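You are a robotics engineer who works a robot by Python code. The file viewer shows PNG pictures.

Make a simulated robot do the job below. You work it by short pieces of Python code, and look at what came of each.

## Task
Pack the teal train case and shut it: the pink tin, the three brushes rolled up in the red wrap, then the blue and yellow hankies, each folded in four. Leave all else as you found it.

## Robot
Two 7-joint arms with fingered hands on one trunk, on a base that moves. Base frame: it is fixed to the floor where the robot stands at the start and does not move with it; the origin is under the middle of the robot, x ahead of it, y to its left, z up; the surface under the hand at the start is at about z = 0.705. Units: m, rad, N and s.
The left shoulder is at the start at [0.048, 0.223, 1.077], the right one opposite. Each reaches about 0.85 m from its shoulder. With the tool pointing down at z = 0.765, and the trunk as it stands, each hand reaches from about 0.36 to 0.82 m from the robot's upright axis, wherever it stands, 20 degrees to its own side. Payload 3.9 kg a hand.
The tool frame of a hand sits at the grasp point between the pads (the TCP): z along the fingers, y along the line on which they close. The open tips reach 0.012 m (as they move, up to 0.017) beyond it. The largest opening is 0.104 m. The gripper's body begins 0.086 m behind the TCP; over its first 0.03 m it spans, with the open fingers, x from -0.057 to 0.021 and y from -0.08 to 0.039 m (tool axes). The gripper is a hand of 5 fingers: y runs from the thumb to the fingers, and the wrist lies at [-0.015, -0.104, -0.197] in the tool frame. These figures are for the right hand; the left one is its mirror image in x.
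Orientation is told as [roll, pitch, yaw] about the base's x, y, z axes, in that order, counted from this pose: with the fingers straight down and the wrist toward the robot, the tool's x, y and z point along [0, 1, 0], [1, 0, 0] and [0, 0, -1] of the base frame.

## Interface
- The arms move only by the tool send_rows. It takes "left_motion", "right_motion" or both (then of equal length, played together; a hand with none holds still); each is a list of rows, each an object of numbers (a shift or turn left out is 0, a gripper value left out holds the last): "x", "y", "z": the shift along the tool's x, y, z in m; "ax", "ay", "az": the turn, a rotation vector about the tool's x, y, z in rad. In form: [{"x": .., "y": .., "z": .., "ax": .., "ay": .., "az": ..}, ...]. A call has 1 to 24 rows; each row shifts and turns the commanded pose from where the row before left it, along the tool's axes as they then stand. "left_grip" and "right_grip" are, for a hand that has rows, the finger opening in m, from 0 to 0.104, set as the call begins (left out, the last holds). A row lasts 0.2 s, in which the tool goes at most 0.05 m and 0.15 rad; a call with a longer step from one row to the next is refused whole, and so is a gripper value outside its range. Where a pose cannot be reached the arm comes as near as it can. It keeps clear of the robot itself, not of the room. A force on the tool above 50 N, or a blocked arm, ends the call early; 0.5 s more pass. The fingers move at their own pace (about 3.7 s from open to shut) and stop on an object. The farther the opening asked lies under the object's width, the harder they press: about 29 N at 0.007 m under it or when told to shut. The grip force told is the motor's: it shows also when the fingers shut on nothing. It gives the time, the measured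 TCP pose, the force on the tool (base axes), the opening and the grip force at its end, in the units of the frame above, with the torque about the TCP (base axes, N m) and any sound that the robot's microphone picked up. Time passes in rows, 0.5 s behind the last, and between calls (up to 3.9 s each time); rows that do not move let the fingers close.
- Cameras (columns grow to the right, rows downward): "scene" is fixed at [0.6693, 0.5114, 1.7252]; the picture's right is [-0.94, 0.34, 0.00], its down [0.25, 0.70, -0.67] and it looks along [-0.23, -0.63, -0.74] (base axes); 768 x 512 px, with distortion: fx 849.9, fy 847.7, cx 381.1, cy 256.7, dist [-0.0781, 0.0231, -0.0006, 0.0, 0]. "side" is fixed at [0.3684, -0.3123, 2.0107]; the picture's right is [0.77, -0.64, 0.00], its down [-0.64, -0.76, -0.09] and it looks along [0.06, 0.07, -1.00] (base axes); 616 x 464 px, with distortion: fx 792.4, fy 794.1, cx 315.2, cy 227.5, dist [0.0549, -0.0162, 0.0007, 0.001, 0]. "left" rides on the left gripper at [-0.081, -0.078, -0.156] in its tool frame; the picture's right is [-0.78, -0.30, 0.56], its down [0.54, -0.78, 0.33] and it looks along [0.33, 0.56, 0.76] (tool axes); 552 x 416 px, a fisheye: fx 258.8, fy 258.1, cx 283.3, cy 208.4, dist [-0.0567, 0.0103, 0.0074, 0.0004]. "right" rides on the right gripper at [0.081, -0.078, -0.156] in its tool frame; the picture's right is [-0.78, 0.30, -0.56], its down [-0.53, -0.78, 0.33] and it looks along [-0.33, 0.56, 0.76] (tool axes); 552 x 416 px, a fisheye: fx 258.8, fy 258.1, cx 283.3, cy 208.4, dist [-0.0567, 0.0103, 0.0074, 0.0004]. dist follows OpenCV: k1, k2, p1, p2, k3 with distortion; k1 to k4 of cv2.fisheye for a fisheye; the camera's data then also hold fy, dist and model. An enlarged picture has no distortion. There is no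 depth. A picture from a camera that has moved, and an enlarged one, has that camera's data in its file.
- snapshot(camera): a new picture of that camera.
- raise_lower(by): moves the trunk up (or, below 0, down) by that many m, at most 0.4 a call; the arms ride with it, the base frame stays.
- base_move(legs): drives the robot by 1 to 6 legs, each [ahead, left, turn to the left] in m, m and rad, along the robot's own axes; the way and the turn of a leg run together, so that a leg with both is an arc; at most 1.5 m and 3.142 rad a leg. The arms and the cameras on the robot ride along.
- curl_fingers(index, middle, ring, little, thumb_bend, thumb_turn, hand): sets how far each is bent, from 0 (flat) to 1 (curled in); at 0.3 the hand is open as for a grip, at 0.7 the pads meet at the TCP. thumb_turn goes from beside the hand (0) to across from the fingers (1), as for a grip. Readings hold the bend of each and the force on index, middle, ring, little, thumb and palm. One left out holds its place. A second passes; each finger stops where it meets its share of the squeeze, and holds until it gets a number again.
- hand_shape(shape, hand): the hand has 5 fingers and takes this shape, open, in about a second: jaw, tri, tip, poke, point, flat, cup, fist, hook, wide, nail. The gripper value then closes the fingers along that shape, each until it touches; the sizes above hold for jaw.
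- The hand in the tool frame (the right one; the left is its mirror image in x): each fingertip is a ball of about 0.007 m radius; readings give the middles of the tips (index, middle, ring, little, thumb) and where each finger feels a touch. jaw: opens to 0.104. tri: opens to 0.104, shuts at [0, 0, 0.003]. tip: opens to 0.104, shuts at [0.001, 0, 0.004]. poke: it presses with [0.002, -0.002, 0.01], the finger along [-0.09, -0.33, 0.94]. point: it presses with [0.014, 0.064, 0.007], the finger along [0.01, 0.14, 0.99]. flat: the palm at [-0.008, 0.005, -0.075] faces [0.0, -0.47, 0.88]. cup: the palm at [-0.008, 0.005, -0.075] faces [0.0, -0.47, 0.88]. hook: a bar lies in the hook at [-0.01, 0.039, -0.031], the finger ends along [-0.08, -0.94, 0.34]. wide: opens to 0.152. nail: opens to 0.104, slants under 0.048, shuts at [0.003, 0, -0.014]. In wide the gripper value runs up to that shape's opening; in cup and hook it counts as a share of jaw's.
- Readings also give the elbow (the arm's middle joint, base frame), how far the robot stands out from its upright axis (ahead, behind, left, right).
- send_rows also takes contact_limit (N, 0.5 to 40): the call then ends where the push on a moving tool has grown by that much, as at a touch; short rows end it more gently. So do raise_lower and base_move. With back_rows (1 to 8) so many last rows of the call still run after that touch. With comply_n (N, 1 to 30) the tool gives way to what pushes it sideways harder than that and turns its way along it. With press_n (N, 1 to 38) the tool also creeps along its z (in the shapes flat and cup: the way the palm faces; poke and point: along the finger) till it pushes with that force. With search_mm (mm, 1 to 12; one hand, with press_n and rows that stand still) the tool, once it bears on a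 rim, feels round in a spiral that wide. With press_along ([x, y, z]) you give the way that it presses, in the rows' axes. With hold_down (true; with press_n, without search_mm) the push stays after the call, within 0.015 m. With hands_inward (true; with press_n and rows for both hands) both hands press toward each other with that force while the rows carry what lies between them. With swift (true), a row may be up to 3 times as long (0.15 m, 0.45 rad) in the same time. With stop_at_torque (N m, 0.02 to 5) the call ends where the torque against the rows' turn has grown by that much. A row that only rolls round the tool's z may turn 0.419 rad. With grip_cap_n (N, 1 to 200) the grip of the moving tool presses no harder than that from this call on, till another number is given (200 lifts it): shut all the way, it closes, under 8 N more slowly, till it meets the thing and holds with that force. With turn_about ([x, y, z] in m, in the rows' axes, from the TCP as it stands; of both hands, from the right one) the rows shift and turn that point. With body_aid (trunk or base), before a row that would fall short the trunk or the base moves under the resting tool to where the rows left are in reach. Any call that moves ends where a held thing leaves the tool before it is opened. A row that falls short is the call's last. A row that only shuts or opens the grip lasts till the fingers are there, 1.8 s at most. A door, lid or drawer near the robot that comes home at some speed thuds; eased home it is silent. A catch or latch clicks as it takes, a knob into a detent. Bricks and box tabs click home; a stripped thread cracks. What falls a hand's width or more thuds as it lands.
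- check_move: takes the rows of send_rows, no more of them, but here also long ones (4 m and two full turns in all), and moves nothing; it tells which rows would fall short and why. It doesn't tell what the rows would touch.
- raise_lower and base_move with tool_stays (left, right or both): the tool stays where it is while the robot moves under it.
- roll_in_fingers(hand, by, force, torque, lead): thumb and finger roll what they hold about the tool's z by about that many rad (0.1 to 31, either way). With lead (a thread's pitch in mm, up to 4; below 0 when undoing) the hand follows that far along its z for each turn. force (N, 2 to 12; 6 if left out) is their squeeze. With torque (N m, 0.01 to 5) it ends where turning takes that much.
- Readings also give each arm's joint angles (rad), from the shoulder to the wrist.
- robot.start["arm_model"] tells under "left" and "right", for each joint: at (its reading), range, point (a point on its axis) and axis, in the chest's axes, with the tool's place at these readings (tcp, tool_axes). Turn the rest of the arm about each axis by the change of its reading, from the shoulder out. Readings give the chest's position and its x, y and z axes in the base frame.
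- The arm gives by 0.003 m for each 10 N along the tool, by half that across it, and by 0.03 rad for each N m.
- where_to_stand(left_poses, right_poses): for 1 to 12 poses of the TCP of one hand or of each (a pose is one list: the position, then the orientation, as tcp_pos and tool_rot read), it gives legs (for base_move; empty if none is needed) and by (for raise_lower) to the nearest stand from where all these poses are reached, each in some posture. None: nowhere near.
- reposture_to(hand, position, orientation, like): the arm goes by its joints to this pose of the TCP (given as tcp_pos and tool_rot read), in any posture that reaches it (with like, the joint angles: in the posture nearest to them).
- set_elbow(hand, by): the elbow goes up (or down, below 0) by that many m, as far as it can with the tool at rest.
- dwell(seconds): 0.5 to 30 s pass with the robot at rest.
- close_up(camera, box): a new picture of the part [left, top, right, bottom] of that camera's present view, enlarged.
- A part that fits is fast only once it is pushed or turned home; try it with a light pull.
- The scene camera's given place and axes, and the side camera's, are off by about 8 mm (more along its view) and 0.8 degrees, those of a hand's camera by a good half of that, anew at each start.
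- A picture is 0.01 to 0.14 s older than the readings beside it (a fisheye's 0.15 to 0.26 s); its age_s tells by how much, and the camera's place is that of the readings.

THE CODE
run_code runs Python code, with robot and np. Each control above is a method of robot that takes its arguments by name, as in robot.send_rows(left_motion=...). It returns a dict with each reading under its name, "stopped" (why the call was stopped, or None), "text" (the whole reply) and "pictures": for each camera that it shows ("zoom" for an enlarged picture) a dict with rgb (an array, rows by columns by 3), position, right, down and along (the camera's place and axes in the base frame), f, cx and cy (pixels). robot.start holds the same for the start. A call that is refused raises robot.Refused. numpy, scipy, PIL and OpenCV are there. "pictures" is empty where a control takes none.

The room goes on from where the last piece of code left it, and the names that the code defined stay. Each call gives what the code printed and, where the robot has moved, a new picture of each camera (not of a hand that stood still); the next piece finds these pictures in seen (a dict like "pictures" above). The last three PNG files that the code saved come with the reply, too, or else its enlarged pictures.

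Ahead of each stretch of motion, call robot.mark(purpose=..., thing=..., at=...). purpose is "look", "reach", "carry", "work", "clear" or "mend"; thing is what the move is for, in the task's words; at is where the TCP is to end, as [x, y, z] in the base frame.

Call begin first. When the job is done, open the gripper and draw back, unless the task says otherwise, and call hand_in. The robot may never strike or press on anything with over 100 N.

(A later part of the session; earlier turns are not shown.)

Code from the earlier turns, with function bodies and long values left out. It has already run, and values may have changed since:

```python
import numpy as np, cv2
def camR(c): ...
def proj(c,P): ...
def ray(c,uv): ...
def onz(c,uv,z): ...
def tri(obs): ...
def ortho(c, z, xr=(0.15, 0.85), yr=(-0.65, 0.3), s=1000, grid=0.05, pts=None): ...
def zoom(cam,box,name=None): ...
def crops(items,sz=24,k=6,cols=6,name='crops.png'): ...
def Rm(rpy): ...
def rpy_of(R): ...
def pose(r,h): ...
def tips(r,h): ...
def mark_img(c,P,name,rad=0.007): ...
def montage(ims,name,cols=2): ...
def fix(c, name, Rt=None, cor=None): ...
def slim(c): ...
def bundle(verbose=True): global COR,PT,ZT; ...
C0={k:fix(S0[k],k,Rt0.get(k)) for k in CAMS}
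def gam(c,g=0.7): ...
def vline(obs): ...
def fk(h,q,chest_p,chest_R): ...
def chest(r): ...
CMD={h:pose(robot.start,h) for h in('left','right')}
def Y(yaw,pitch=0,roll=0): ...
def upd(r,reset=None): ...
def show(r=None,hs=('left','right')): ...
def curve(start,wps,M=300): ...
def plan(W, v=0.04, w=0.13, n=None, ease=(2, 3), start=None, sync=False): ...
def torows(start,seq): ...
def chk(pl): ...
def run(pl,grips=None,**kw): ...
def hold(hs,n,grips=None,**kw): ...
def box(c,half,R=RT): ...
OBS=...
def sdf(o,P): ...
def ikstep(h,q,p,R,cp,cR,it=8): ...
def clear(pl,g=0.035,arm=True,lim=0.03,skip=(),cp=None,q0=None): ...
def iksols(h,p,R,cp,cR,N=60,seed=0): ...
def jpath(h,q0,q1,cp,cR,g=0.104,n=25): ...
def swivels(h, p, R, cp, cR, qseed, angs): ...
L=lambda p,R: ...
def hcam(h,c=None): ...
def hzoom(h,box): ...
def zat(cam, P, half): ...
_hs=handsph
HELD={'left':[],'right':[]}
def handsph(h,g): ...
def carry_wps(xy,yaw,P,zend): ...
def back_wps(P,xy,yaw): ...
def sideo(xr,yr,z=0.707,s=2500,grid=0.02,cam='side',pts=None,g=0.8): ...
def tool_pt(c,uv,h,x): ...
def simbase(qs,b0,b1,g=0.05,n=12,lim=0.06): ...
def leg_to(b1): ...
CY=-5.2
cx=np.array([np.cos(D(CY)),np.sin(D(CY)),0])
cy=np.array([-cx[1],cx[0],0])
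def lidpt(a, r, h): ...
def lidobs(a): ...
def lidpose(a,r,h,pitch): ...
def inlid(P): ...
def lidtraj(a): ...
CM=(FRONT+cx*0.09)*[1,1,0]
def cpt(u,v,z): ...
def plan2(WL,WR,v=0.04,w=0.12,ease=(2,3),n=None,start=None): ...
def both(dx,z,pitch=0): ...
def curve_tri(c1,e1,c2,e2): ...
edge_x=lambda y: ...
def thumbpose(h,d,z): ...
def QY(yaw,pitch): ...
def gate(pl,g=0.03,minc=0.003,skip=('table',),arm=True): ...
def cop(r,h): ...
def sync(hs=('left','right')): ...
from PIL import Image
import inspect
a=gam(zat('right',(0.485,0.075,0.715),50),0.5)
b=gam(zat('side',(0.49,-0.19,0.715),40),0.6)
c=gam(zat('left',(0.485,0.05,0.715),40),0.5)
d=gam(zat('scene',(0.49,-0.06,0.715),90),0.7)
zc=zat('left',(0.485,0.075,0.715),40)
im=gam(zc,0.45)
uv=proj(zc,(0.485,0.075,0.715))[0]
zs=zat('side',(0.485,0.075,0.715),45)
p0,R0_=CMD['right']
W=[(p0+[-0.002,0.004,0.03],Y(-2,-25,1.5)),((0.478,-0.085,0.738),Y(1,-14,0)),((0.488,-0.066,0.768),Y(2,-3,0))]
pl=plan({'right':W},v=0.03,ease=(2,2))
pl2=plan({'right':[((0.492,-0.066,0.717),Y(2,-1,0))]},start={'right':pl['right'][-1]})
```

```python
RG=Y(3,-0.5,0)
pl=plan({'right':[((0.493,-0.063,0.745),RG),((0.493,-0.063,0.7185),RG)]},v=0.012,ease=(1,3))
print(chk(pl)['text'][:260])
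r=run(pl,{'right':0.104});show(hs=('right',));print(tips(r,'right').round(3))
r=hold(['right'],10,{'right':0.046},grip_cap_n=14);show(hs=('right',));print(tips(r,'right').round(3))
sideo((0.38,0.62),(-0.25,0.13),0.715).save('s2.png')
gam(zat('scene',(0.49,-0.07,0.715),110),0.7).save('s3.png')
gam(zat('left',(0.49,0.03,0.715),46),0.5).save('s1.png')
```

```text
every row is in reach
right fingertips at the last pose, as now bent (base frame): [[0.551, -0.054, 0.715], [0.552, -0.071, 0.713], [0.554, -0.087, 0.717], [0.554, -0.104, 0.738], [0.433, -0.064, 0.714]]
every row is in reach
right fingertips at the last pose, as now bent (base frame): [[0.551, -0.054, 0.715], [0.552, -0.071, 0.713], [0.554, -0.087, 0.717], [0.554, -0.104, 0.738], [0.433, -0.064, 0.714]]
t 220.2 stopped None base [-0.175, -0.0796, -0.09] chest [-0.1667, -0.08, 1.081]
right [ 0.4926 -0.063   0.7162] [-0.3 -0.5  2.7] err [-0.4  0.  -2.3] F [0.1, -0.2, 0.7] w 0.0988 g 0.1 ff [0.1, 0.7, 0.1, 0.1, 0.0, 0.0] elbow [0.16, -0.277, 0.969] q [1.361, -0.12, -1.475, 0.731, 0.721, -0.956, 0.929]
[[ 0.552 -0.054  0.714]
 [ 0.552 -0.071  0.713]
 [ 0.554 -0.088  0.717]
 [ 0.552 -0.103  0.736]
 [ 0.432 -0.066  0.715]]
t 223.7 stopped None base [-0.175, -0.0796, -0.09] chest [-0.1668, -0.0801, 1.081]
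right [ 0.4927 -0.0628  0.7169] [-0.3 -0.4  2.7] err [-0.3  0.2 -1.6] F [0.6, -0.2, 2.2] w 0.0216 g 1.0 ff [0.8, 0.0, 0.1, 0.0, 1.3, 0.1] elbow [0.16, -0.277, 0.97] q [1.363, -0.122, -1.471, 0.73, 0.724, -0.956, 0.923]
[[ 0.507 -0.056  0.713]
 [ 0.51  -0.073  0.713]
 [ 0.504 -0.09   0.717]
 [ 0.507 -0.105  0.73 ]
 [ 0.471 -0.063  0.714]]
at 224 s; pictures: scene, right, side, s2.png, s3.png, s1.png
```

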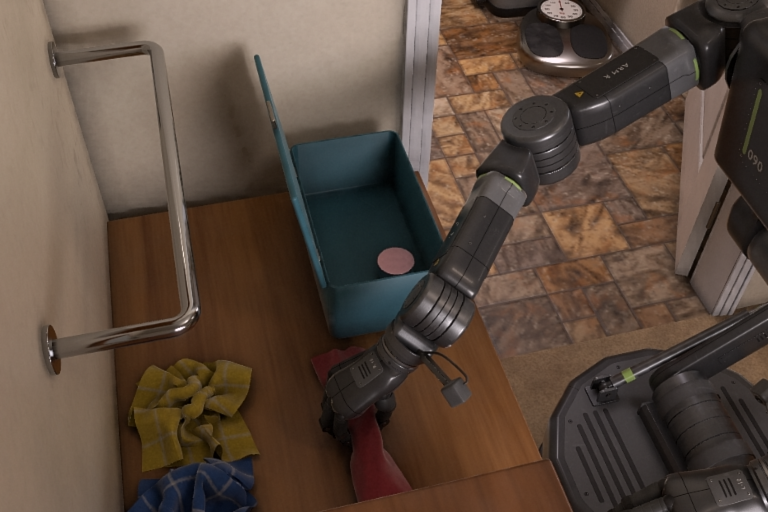

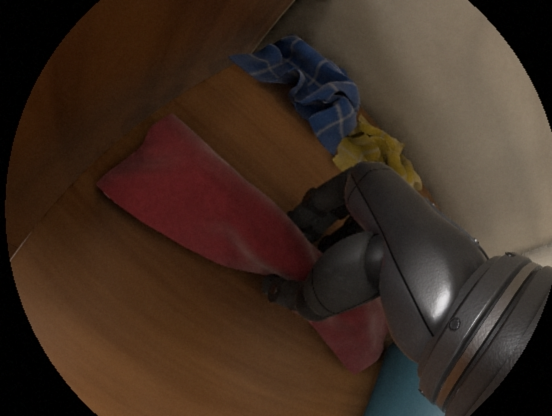

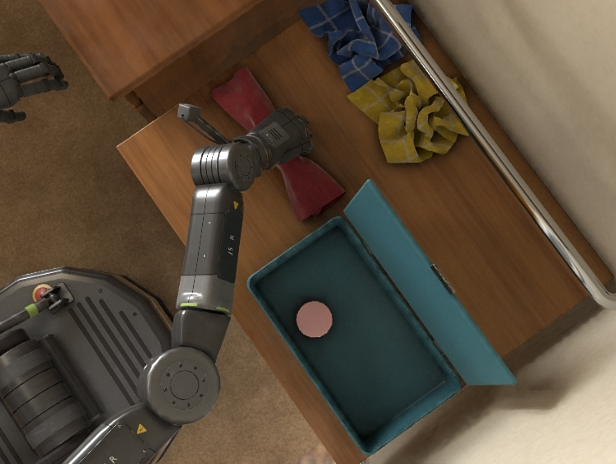

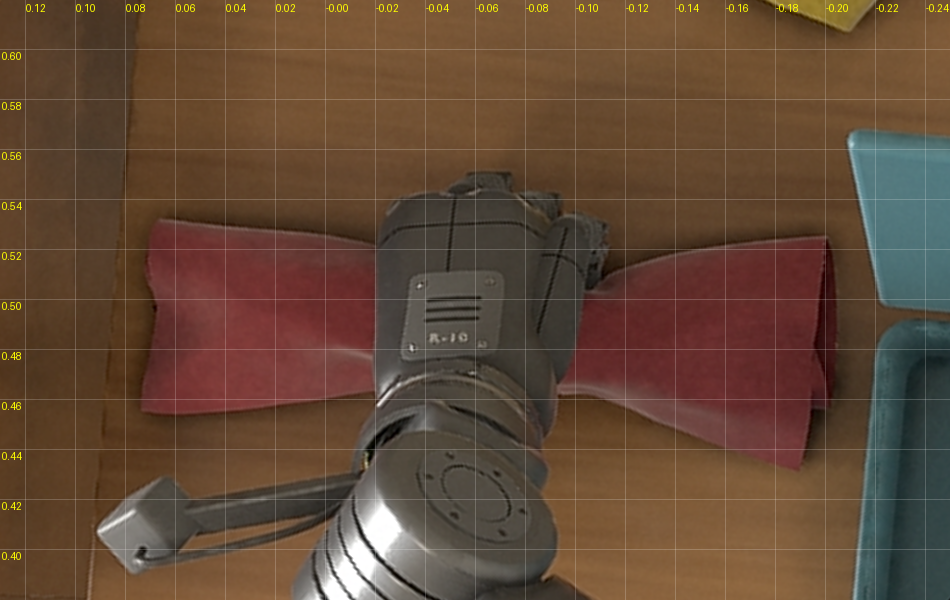

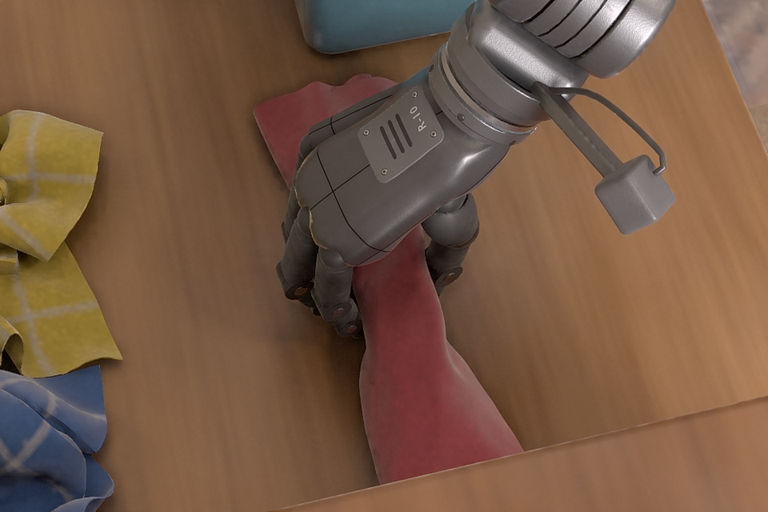

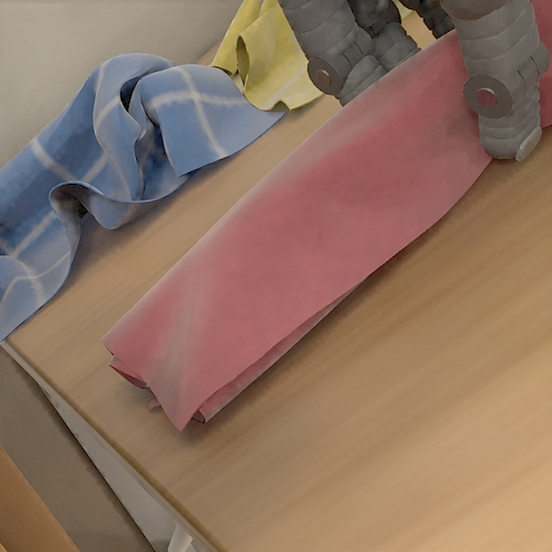

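```python
r=hold(['right'],5,{'right':0.008},grip_cap_n=10);show(hs=('right',));print(tips(r,'right').round(3))
robot.mark(purpose='carry',thing='brushes rolled up in the red wrap',at=[0.40,-0.385,0.73])
pl=plan({'right':[((0.492,-0.063,0.745),RG),((0.475,-0.064,0.80),Y(1,-2,0))]},v=0.016,ease=(3,2))
r=run(pl);show(hs=('right',));print(tips(r,'right').round(3))
gam(zat('scene',(0.475,-0.07,0.79),120),0.7).save('s3.png')
gam(zat('left',(0.475,-0.05,0.78),80),0.5).save('s1.png')
```

```text
t 226.2 stopped None base [-0.175, -0.0796, -0.09] chest [-0.167, -0.0801, 1.081]
right [ 0.4928 -0.0627  0.7175] [-0.3 -0.4  2.7] err [-0.2  0.3 -1. ] F [0.5, -0.1, 3.6] w 0.0122 g 10.1 ff [0.1, 0.0, 0.1, 0.1, 1.2, 0.0] elbow [0.16, -0.277, 0.97] q [1.363, -0.12, -1.471, 0.73, 0.723, -0.956, 0.925]
[[ 0.506 -0.056  0.713]
 [ 0.504 -0.073  0.714]
 [ 0.502 -0.09   0.716]
 [ 0.502 -0.106  0.73 ]
 [ 0.473 -0.062  0.714]]
t 228.3 stopped None base [-0.175, -0.0796, -0.09] chest [-0.1663, -0.0801, 1.0803]
right [ 0.4752 -0.063   0.7977] [-0.4 -1.7  0.6] err [ 0.2  1.  -2.3] F [0.5, 0.0, -0.7] w 0.0106 g 9.7 ff [0.1, 0.0, 0.0, 0.1, 0.1, 0.0] elbow [0.171, -0.314, 1.002] q [1.471, -0.012, -1.445, 1.038, 0.726, -1.183, 1.052]
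[[ 0.488 -0.056  0.794]
 [ 0.485 -0.074  0.795]
 [ 0.482 -0.091  0.797]
 [ 0.482 -0.106  0.81 ]
 [ 0.456 -0.063  0.793]]
at 229 s; pictures: scene, right, side, s3.png, s1.png
```

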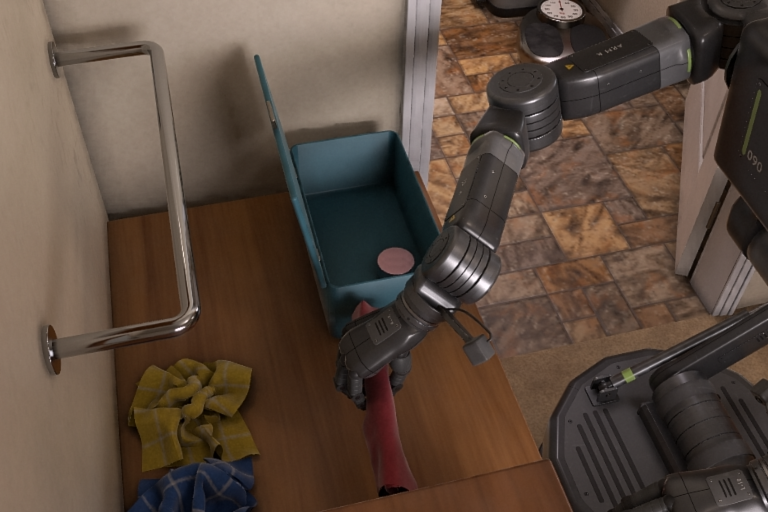

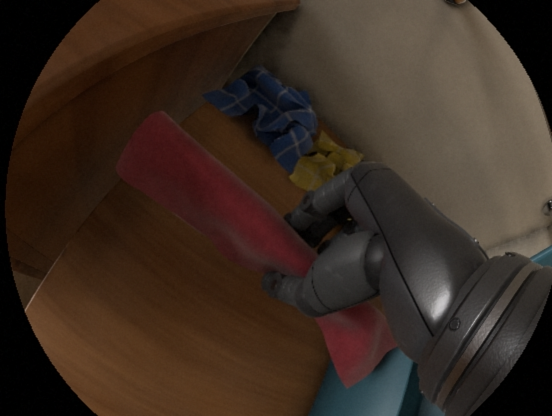

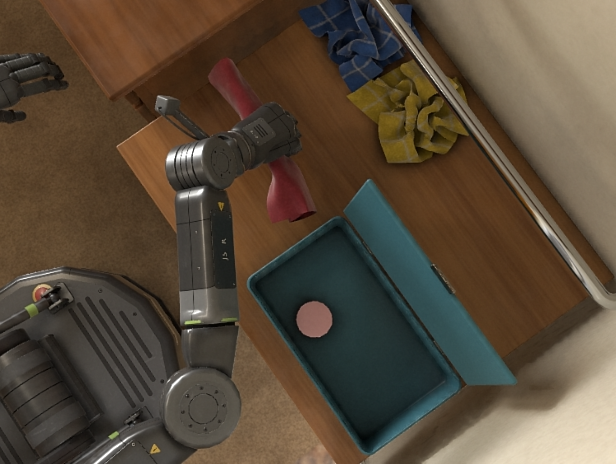

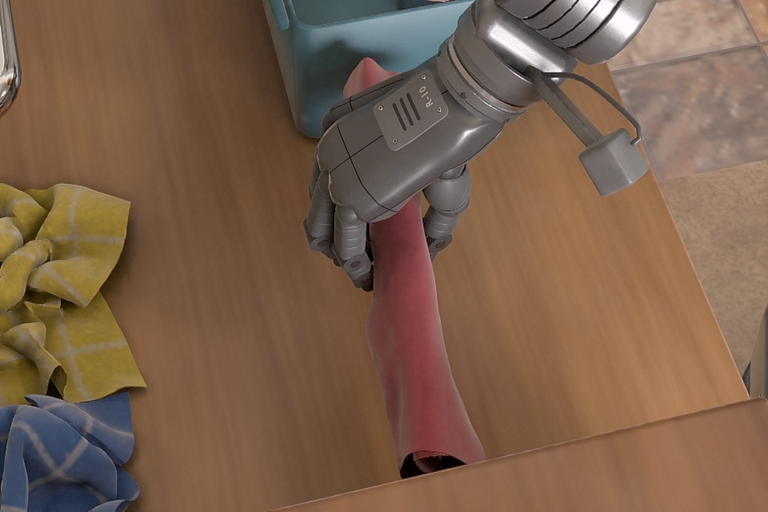

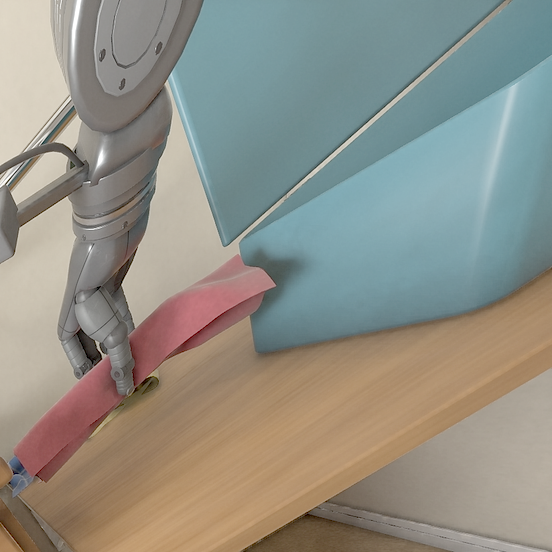

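```python
sideo((0.38,0.58),(-0.24,0.12),0.805).save('s2.png')
print(CM,CY,cx,cy,[cpt(0.083,v_,0.83) for v_ in (-0.15,0.15)],[cpt(-0.083,v_,0.83) for v_ in (-0.15,0.15)])
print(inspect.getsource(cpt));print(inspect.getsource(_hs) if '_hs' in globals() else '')
print({k:OBS[k] for k in ('cF','cB','cL','cR','lid')});print(HELD)
cs=C0['side']
im=sideo((0.26,0.56),(-0.56,-0.19),0.712,pts=[cpt(a,b,0.712) for a in (-0.083,0.083) for b in (-0.15,0.15)]);im.save('s3.png')
```

```text
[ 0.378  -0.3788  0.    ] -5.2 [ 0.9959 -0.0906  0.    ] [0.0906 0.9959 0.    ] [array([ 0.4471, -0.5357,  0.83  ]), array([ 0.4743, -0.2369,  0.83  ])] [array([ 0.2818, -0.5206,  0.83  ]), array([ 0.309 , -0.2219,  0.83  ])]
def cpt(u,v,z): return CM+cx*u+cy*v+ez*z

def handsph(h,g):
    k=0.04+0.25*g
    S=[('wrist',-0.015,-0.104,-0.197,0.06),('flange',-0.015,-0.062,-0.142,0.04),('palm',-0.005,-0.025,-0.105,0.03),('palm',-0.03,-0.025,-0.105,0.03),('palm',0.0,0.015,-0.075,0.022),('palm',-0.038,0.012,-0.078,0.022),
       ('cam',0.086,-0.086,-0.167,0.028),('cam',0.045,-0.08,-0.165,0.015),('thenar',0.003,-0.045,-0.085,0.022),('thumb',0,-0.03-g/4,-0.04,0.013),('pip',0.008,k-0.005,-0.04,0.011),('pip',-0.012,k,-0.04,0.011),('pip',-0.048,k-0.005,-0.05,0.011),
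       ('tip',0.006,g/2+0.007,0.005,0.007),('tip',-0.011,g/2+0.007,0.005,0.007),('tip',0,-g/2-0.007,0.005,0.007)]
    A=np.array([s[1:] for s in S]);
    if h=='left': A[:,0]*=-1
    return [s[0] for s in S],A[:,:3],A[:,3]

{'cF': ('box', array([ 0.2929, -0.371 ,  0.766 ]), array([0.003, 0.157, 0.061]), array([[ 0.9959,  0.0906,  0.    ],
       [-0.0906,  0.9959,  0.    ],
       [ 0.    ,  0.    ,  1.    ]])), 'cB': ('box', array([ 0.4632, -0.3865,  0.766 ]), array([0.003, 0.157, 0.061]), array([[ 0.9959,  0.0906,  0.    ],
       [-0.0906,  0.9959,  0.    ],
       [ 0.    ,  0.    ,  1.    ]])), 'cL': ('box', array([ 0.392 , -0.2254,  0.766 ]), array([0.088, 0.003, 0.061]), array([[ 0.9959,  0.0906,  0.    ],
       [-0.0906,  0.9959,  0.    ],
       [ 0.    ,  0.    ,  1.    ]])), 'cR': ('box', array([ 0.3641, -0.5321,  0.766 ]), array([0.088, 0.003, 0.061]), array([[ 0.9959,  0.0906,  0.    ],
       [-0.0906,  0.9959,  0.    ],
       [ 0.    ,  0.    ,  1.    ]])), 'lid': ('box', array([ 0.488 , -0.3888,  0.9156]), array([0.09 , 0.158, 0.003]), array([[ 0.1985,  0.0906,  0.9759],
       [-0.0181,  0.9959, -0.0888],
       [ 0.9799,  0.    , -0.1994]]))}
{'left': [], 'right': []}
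at 230 s; pictures: s2.png, s3.png
```

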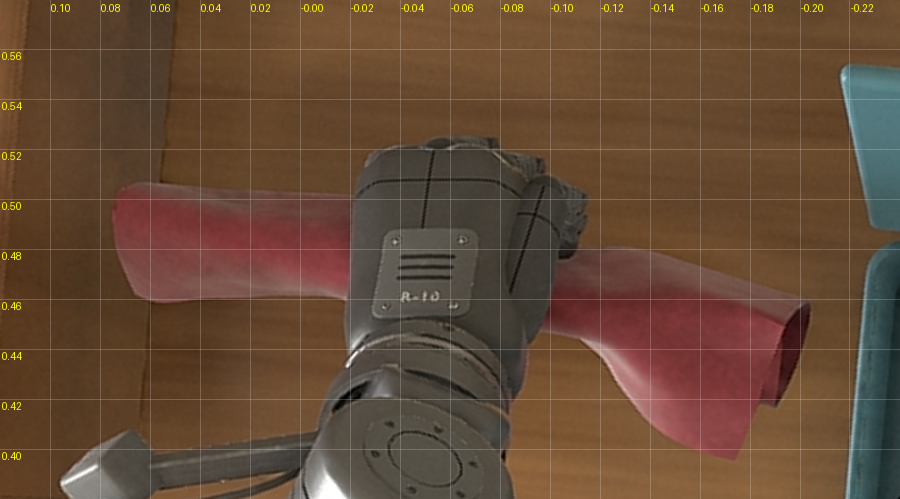

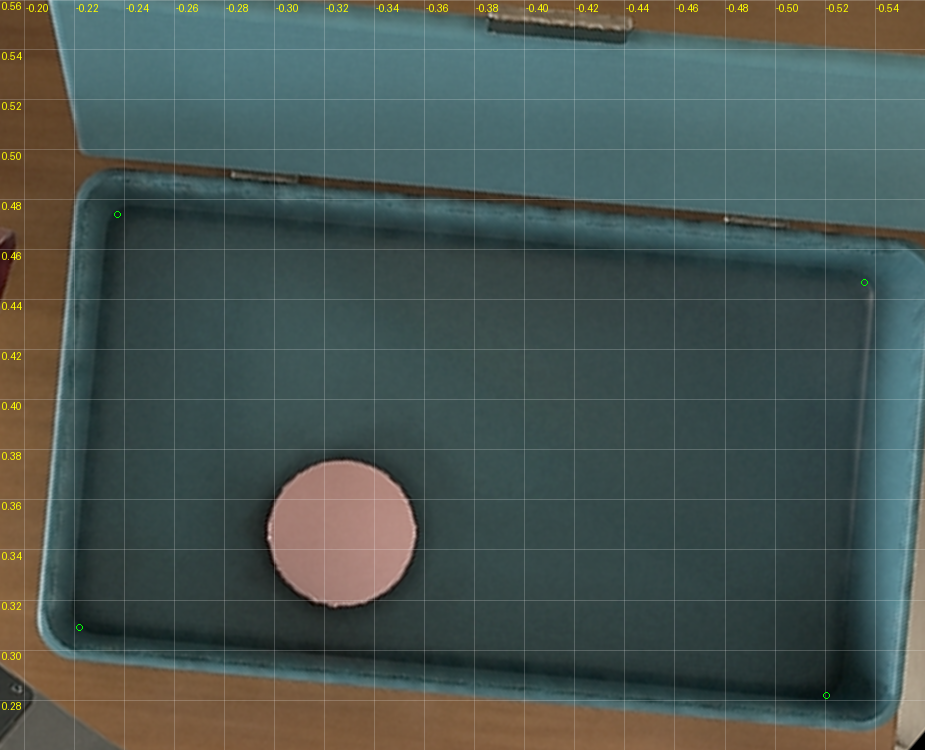

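```python
sync(('right',))
p0,R0_=CMD['right']
HELD['right']=[tuple(R0_.T@(np.array(P)-p0))+(rr,) for P,rr in [((0.483,0.052,0.80),0.024),((0.48,0.0,0.80),0.022),((0.46,-0.13,0.80),0.022),((0.44,-0.18,0.805),0.024),((0.41,-0.165,0.82),0.012)]]
RP=Y(4.5,-4,0)
W=[((0.445,-0.075,0.865),Y(2,-3)),((0.405,-0.20,0.895),Y(3.5,-4)),((0.392,-0.345,0.888),RP),(cpt(0.022,0.001,0.86),RP),(cpt(0.026,0.001,0.80),RP),(cpt(0.025,0.001,0.755),RP)]
pl=plan({'right':W},v=0.03,ease=(3,3))
q=clear(pl,0.012,lim=0.025);print(chk(pl)['text'][:100])
pl2=plan({'right':[(cpt(0.024,0.001,0.725),RP)]},start={'right':pl['right'][-1]},v=0.01)
q=clear(pl2,0.04,lim=0.025,q0=q,skip=('table',))
```

```text
right 20 rows {('cL', 'held'): (0.011, 16), ('cR', 'held'): (0.007, 19), ('lid', 'pip'): (0.011, 17), ('cB', 'pip'): (0.004, 17), ('cB', 'palm'): (0.023, 19)} ('ikerr 0.000', 'elbow', array([ 0.032, -0.563,  0.987]), 'q', array([ 1.27,  0.89, -1.36,  1.61,  0.83, -0.86,  0.74]))
every row is in reach
right fingertips at the last pose, as now bent (base frame): [[0.415, -0.374, 0.75], [0.414, -0.391, 0.751], [0.412, -0.408, 0.754], [0.411, -0.423, 0.767], [0.382, -0.381, 0.749]]
every row is in reach
right fingertips at the last pose, as now bent (base frame): [[0.415, -0.374, 
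right 6 rows {('cB', 'palm'): (0.023, 1), ('cB', 'pip'): (-0.002, 1), ('cB', 'tip'): (0.022, 0), ('cL', 'held'): (0.011, 0), ('cR', 'held'): (0.007, 5), ('lid', 'pip'): (0.017, 0), ('cF', 'flange'): (0.012, 5)} ('ikerr 0.000', 'elbow', array([ 0.032, -0.559,  0.974]), 'q', array([ 1.22,  0.87, -1.37,  1.57,  0.78, -0.81,  0.76]))
at 230 s; pictures: scene, side
```

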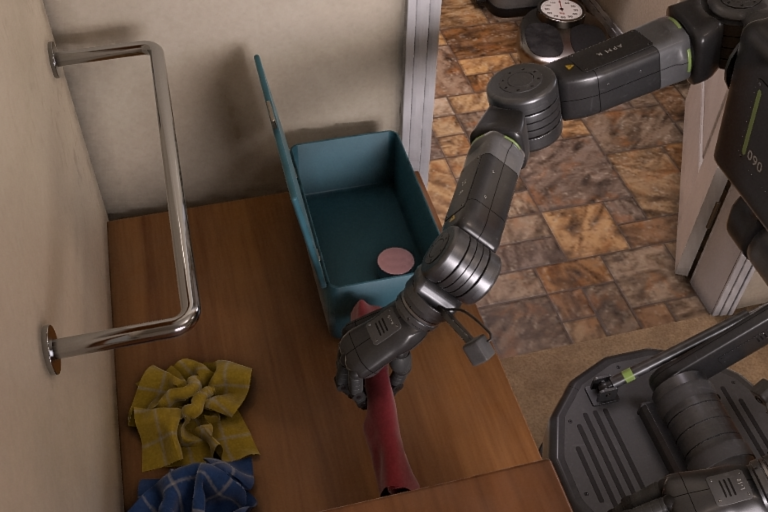

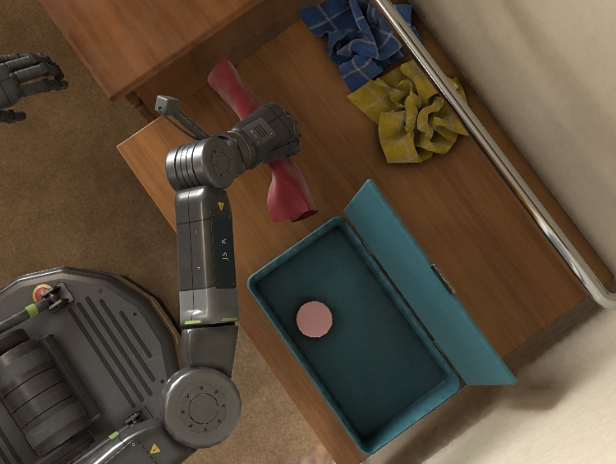

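```python
RP=Y(4.5,-5,0)
W=[((0.445,-0.075,0.865),Y(2,-3)),((0.405,-0.20,0.895),Y(3.5,-4)),((0.392,-0.34,0.892),RP),(cpt(0.017,0.002,0.872),RP),(cpt(0.018,0.003,0.85),RP)]
pl=plan({'right':W},v=0.028,ease=(3,3))
q=gate(pl,0.012,skip=())
r=run(pl);show(hs=('right',))
sideo((0.28,0.52),(-0.57,-0.19),0.845,pts=[cpt(a,b,0.826) for a in (-0.083,0.083) for b in (-0.153,0.153)]).save('s2.png')
gam(zat('scene',cpt(0,0,0.82),120),0.7).save('s3.png')
```

```text
right 18 rows {('cL', 'held'): (0.019, 17), ('cR', 'held'): (0.019, 17)} ('ikerr 0.000', 'elbow', array([ 0.028, -0.576,  1.023]), 'q', array([ 1.42,  0.94, -1.3 ,  1.74,  0.96, -1.04,  0.71]))
every row is in reach
right fingertips at the last pose, as now bent (base frame): [[0.408, -0.371, 0.846], [0.407, -0.388, 0.846], [0.405, -0.405, 0.849], [0.404, -0.42, 0.862], [0.375, -0.379, 0.844]]
t 234.6 stopped None base [-0.175, -0.0796, -0.09] chest [-0.1674, -0.082, 1.0812]
right [ 0.3961 -0.3782  0.8497] [ 0.2 -5.   4.4] err [-0.1 -0.8 -0.3] F [0.5, -0.2, -0.4] w 0.0058 g 0.4 ff [0.0, 0.2, 0.0, 0.1, 0.0, 0.1] elbow [0.028, -0.578, 1.02] q [1.405, 0.935, -1.283, 1.74, 0.953, -1.049, 0.712]
at 235 s; pictures: scene, right, side, s2.png, s3.png
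```

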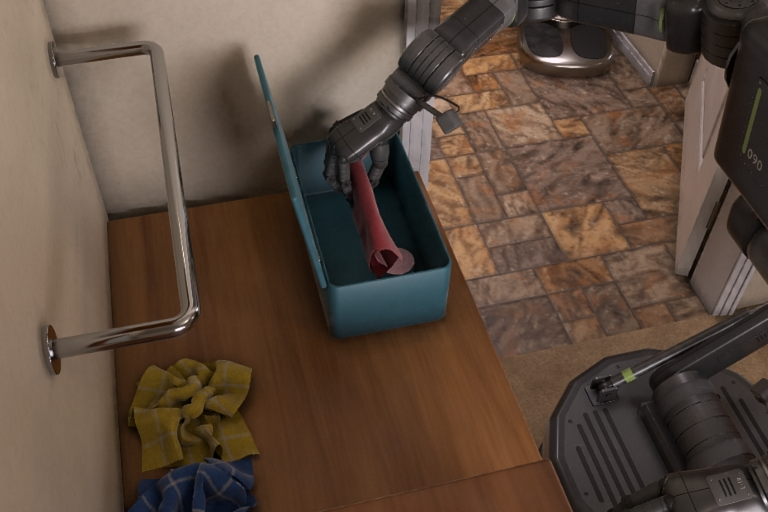

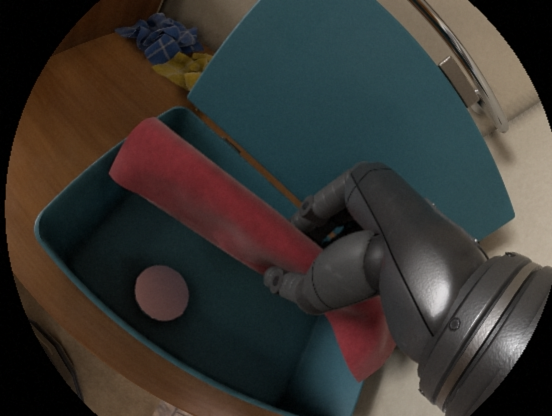

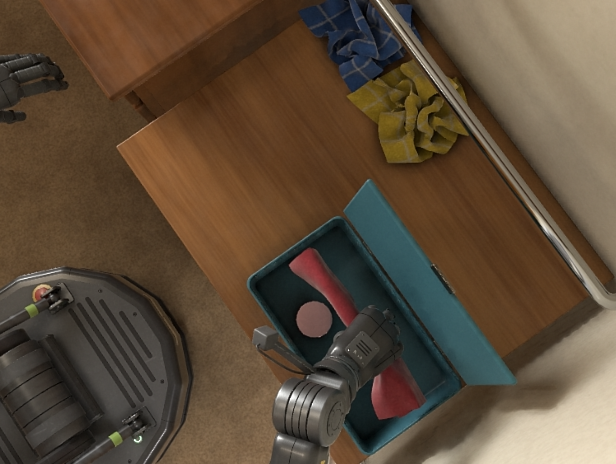

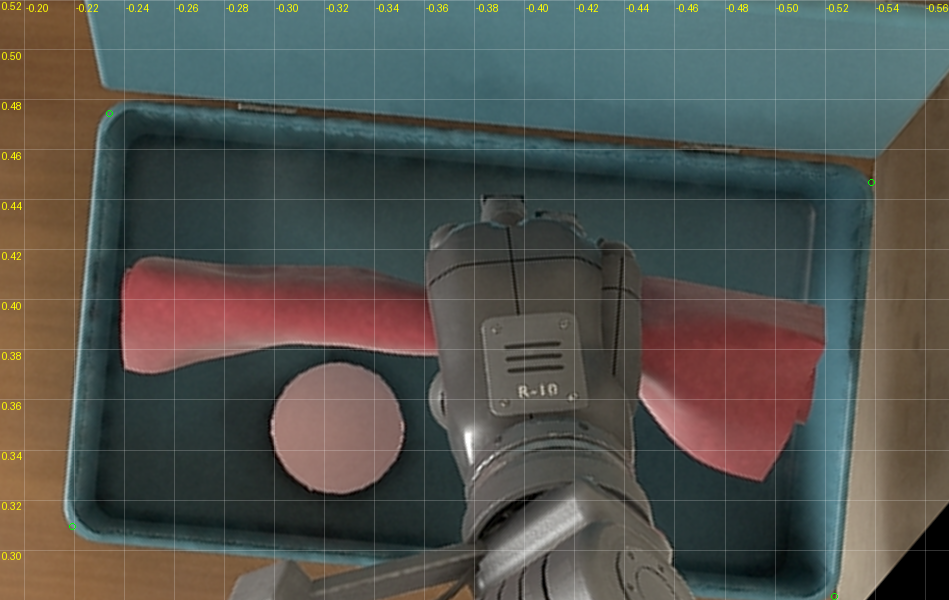

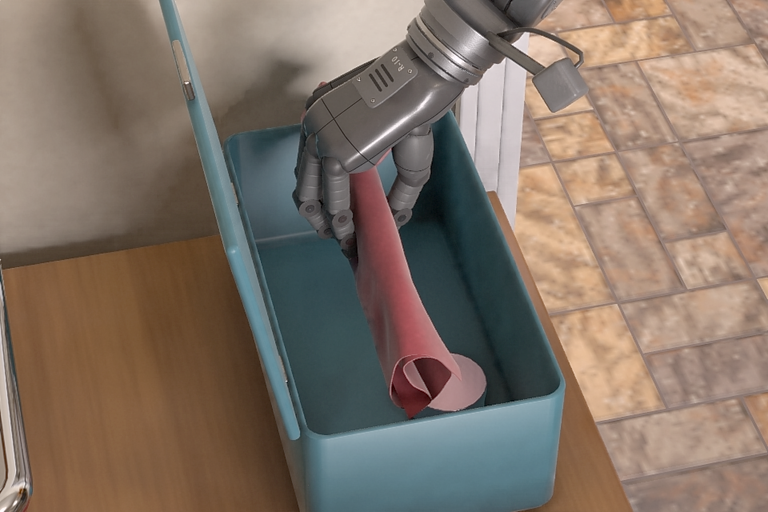

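```python
RP=Y(3.5,-5,0)
pl=plan({'right':[(cpt(0.021,0.002,0.80),RP),(cpt(0.025,0.002,0.745),RP)]},v=0.018,ease=(2,2))
r=run(pl);show(hs=('right',))
pl=plan({'right':[(cpt(0.024,0.002,0.7255),RP)]},v=0.004,ease=(0,1))
r=run(pl,contact_limit=2.5);show(hs=('right',));print(tips(r,'right').round(3))
sideo((0.28,0.52),(-0.57,-0.19),0.73).save('s2.png')
gam(zat('scene',cpt(0,0,0.75),100),0.6).save('s3.png')
```

```text
t 236.7 stopped None base [-0.175, -0.0796, -0.09] chest [-0.1672, -0.082, 1.0808]
right [ 0.4038 -0.3799  0.745 ] [-0.1 -5.3  3.5] err [ 0.7 -0.9  0. ] F [0.6, -0.1, -0.1] w 0.0058 g 0.9 ff [0.0, 0.0, 0.0, 0.0, 0.1, 0.0] elbow [0.03, -0.565, 0.978] q [1.232, 0.876, -1.347, 1.62, 0.756, -0.855, 0.798]
STOPPED stopped in row 6 (right hand): the force on the tool changed by as much as was asked; the commanded pose now lies on the row's line, as far along as the tool got
t 238.4 stopped stopped in row 6 (right hand): the force on the tool changed by as much as was asked; the commanded pose now lies on the row's line, as far along as the tool got base [-0.175, -0.0796, -0.09] chest [-0.1674, -0.0819, 1.0808]
right [ 0.4029 -0.3794  0.7331] [ 0.  -5.3  3.5] err [0. 0. 0.] F [0.0, -0.2, 0.8] w 0.0058 g 0.6 ff [0.1, 0.0, 0.0, 0.1, 0.0, 0.1] elbow [0.029, -0.563, 0.972] q [1.208, 0.867, -1.346, 1.604, 0.735, -0.836, 0.805]
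[[ 0.411 -0.372  0.729]
 [ 0.412 -0.389  0.73 ]
 [ 0.408 -0.406  0.733]
 [ 0.408 -0.422  0.745]
 [ 0.387 -0.379  0.729]]
at 238 s; pictures: scene, right, side, s2.png, s3.png
```

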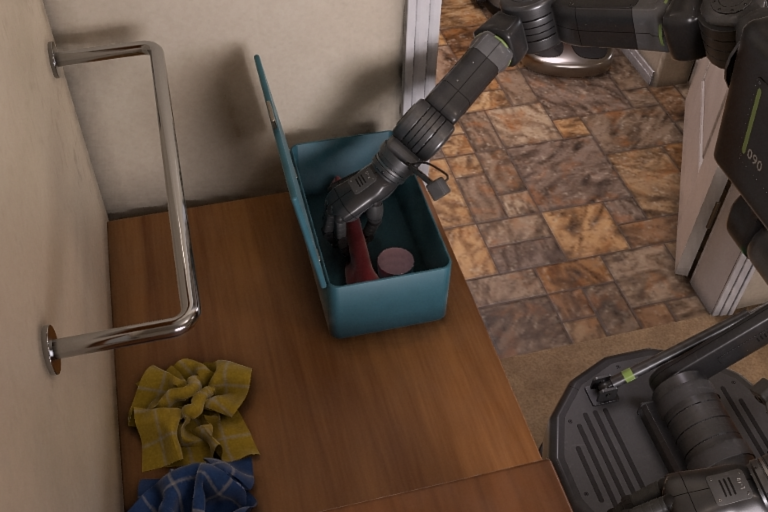

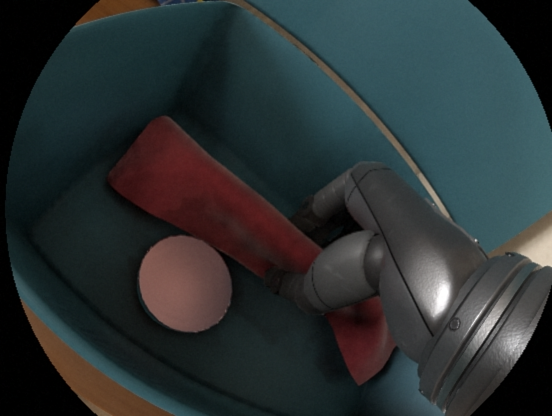

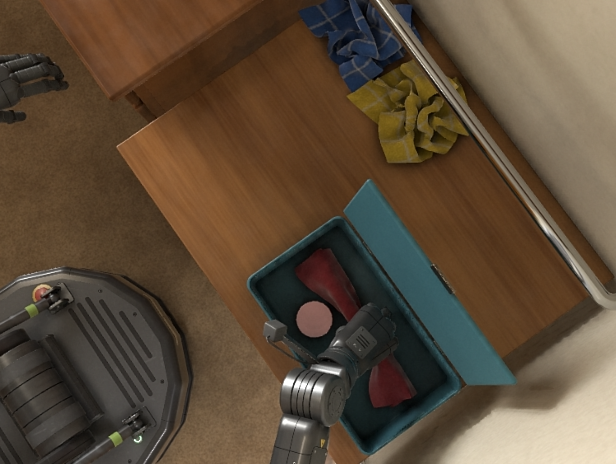

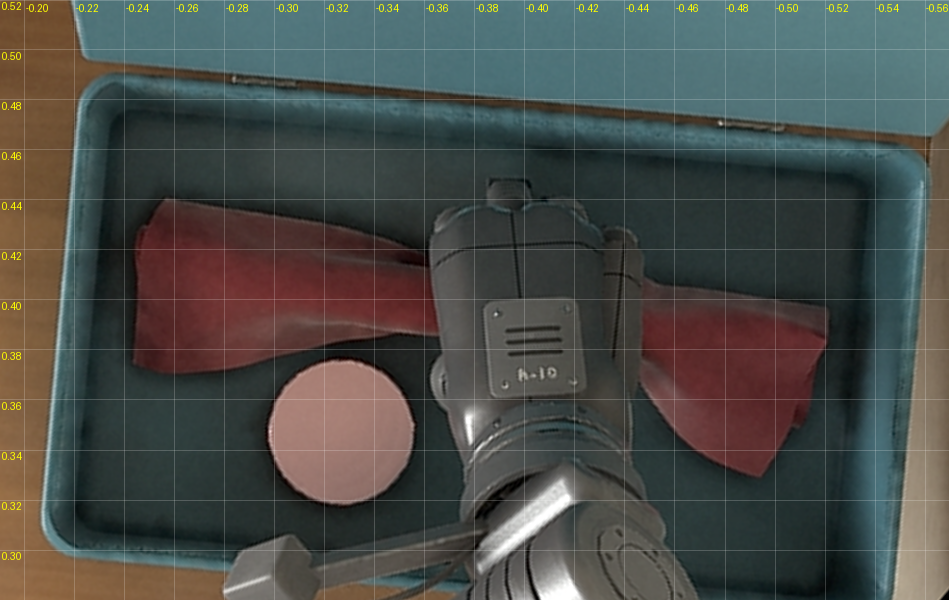

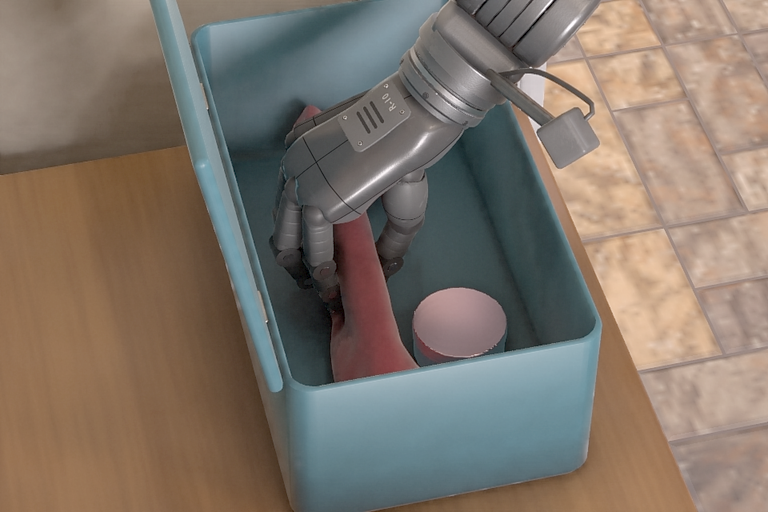

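```python
robot.mark(purpose='clear',thing='brushes rolled up in the red wrap',at=[0.39,-0.37,0.89])
sync(('right',));HELD['right']=[]
pl=plan({'right':[(cpt(0.020,0.002,0.733),RP)]},n=6,ease=(1,1))
r=run(pl,{'right':0.044});show(hs=('right',))
gam(zat('scene',cpt(0,0,0.75),100),0.6).save('s1.png')
pl=plan({'right':[(cpt(0.018,0.002,0.775),RP),(cpt(0.012,0.004,0.84),RP),(cpt(0.0,0.05,0.895),Y(4,-8))]},v=0.02,ease=(4,2))
q=gate(pl,0.044,minc=0.0,skip=())
r=run(pl);show(hs=('right',))
sideo((0.28,0.52),(-0.57,-0.19),0.725).save('s2.png')
gam(zat('scene',cpt(0,0,0.75),100),0.6).save('s3.png')
```

```text
t 240.7 stopped None base [-0.175, -0.0796, -0.09] chest [-0.1673, -0.0819, 1.0808]
right [ 0.3982 -0.379   0.7331] [ 0.1 -4.8  3.5] err [ 0.1 -0.4  0.1] F [0.4, 0.1, 0.4] w 0.0437 g 0.0 ff [0.0, 0.0, 0.0, 0.1, 0.1, 0.1] elbow [0.027, -0.565, 0.972] q [1.206, 0.876, -1.346, 1.62, 0.74, -0.845, 0.806]
right 12 rows {('table', 'tip'): (0.018, 0), ('cF', 'flange'): (0.016, 0), ('cB', 'pip'): (0.003, 0), ('cB', 'tip'): (0.025, 0), ('lid', 'pip'): (0.012, 3)} ('ikerr 0.000', 'elbow', array([ 0.044, -0.567,  1.029]), 'q', array([ 1.46,  0.89, -1.25,  1.88,  0.89, -1.19,  0.86]))
every row is in reach
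right fingertips at the last pose, as now bent (base frame): [[0.411, -0.321, 0.895], [0.413, -0.338, 0.895], [0.414, -0.355, 0.899], [0.415, -0.369, 0.911], [0.353, -0.331, 0.887]]
t 243.5 stopped None base [-0.175, -0.0796, -0.09] chest [-0.1673, -0.0817, 1.0808]
right [ 0.3819 -0.3295  0.895 ] [ 0.1 -7.8  3.9] err [-0.7 -0.5  0. ] F [0.6, -0.2, 0.1] w 0.0435 g 0.1 ff [0.0, 0.1, 0.1, 0.0, 0.0, 0.0] elbow [0.044, -0.569, 1.027] q [1.454, 0.887, -1.243, 1.881, 0.888, -1.199, 0.86]
at 244 s; pictures: scene, right, side, s1.png, s2.png, s3.png
```

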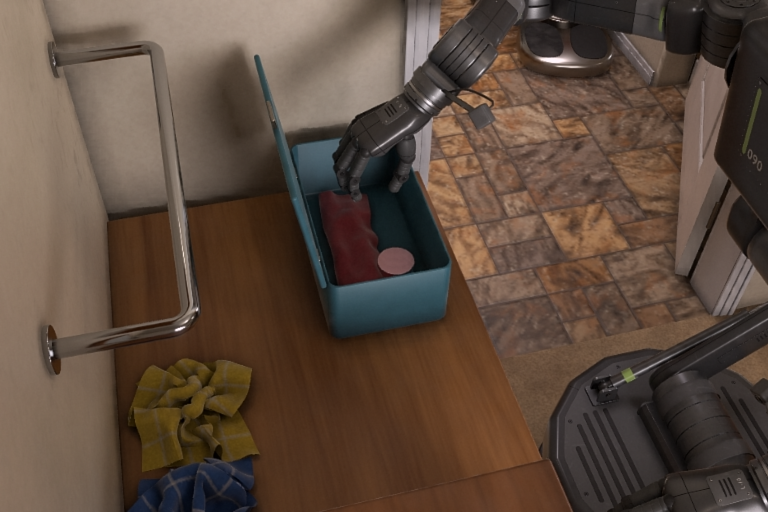

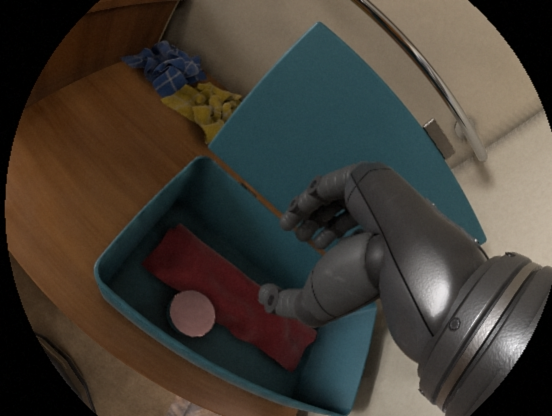

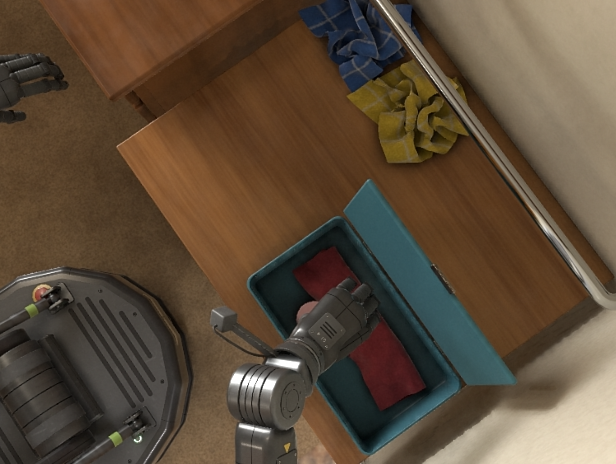

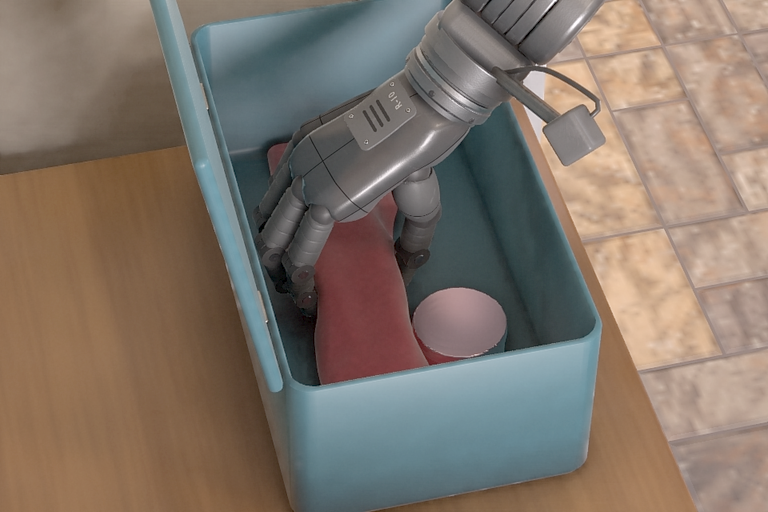

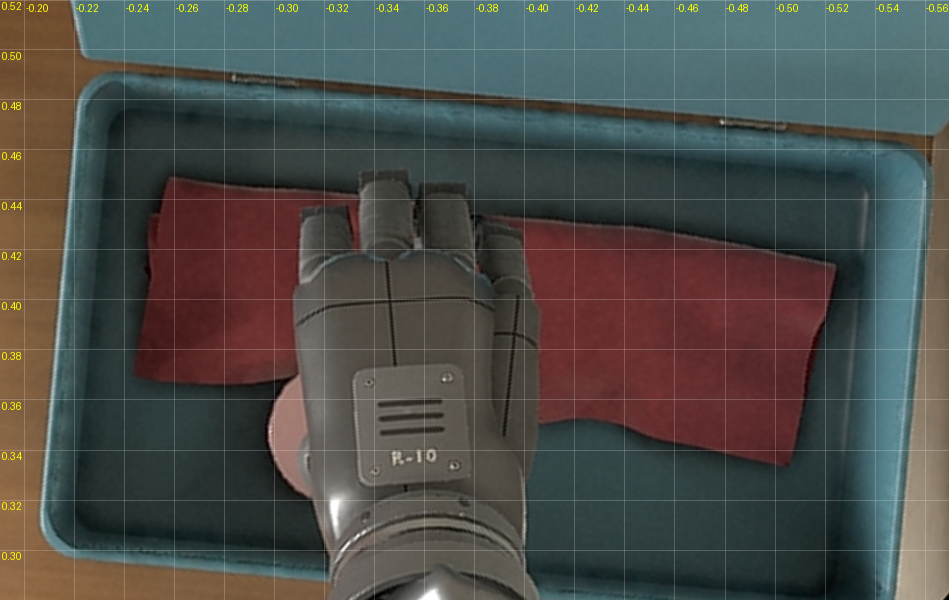

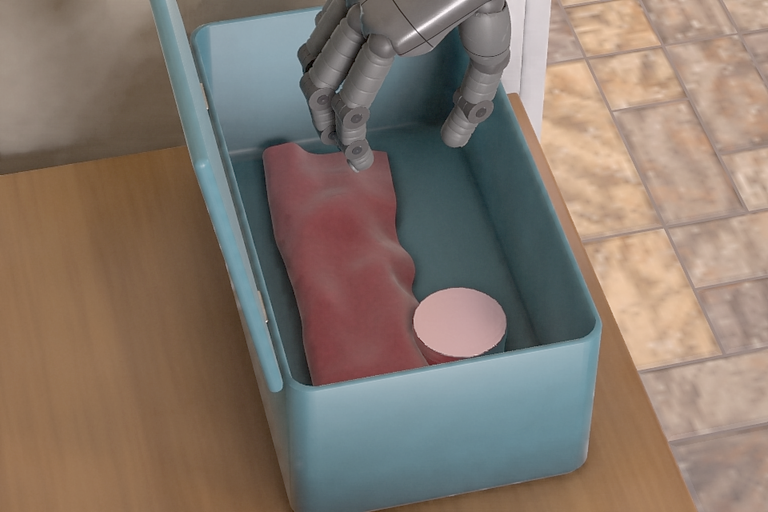

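```python
gam(zat('right',(0.41,-0.27,0.72),48),0.45).resize((900,900),Image.BICUBIC).save('s1.png')
gam(zat('right',(0.375,-0.48,0.72),48),0.45).resize((900,900),Image.BICUBIC).save('s2.png')
gam(zat('scene',(0.385,-0.44,0.72),64),0.5).save('s3.png')
```

```text
at 244 s; pictures: s1.png, s2.png, s3.png
```

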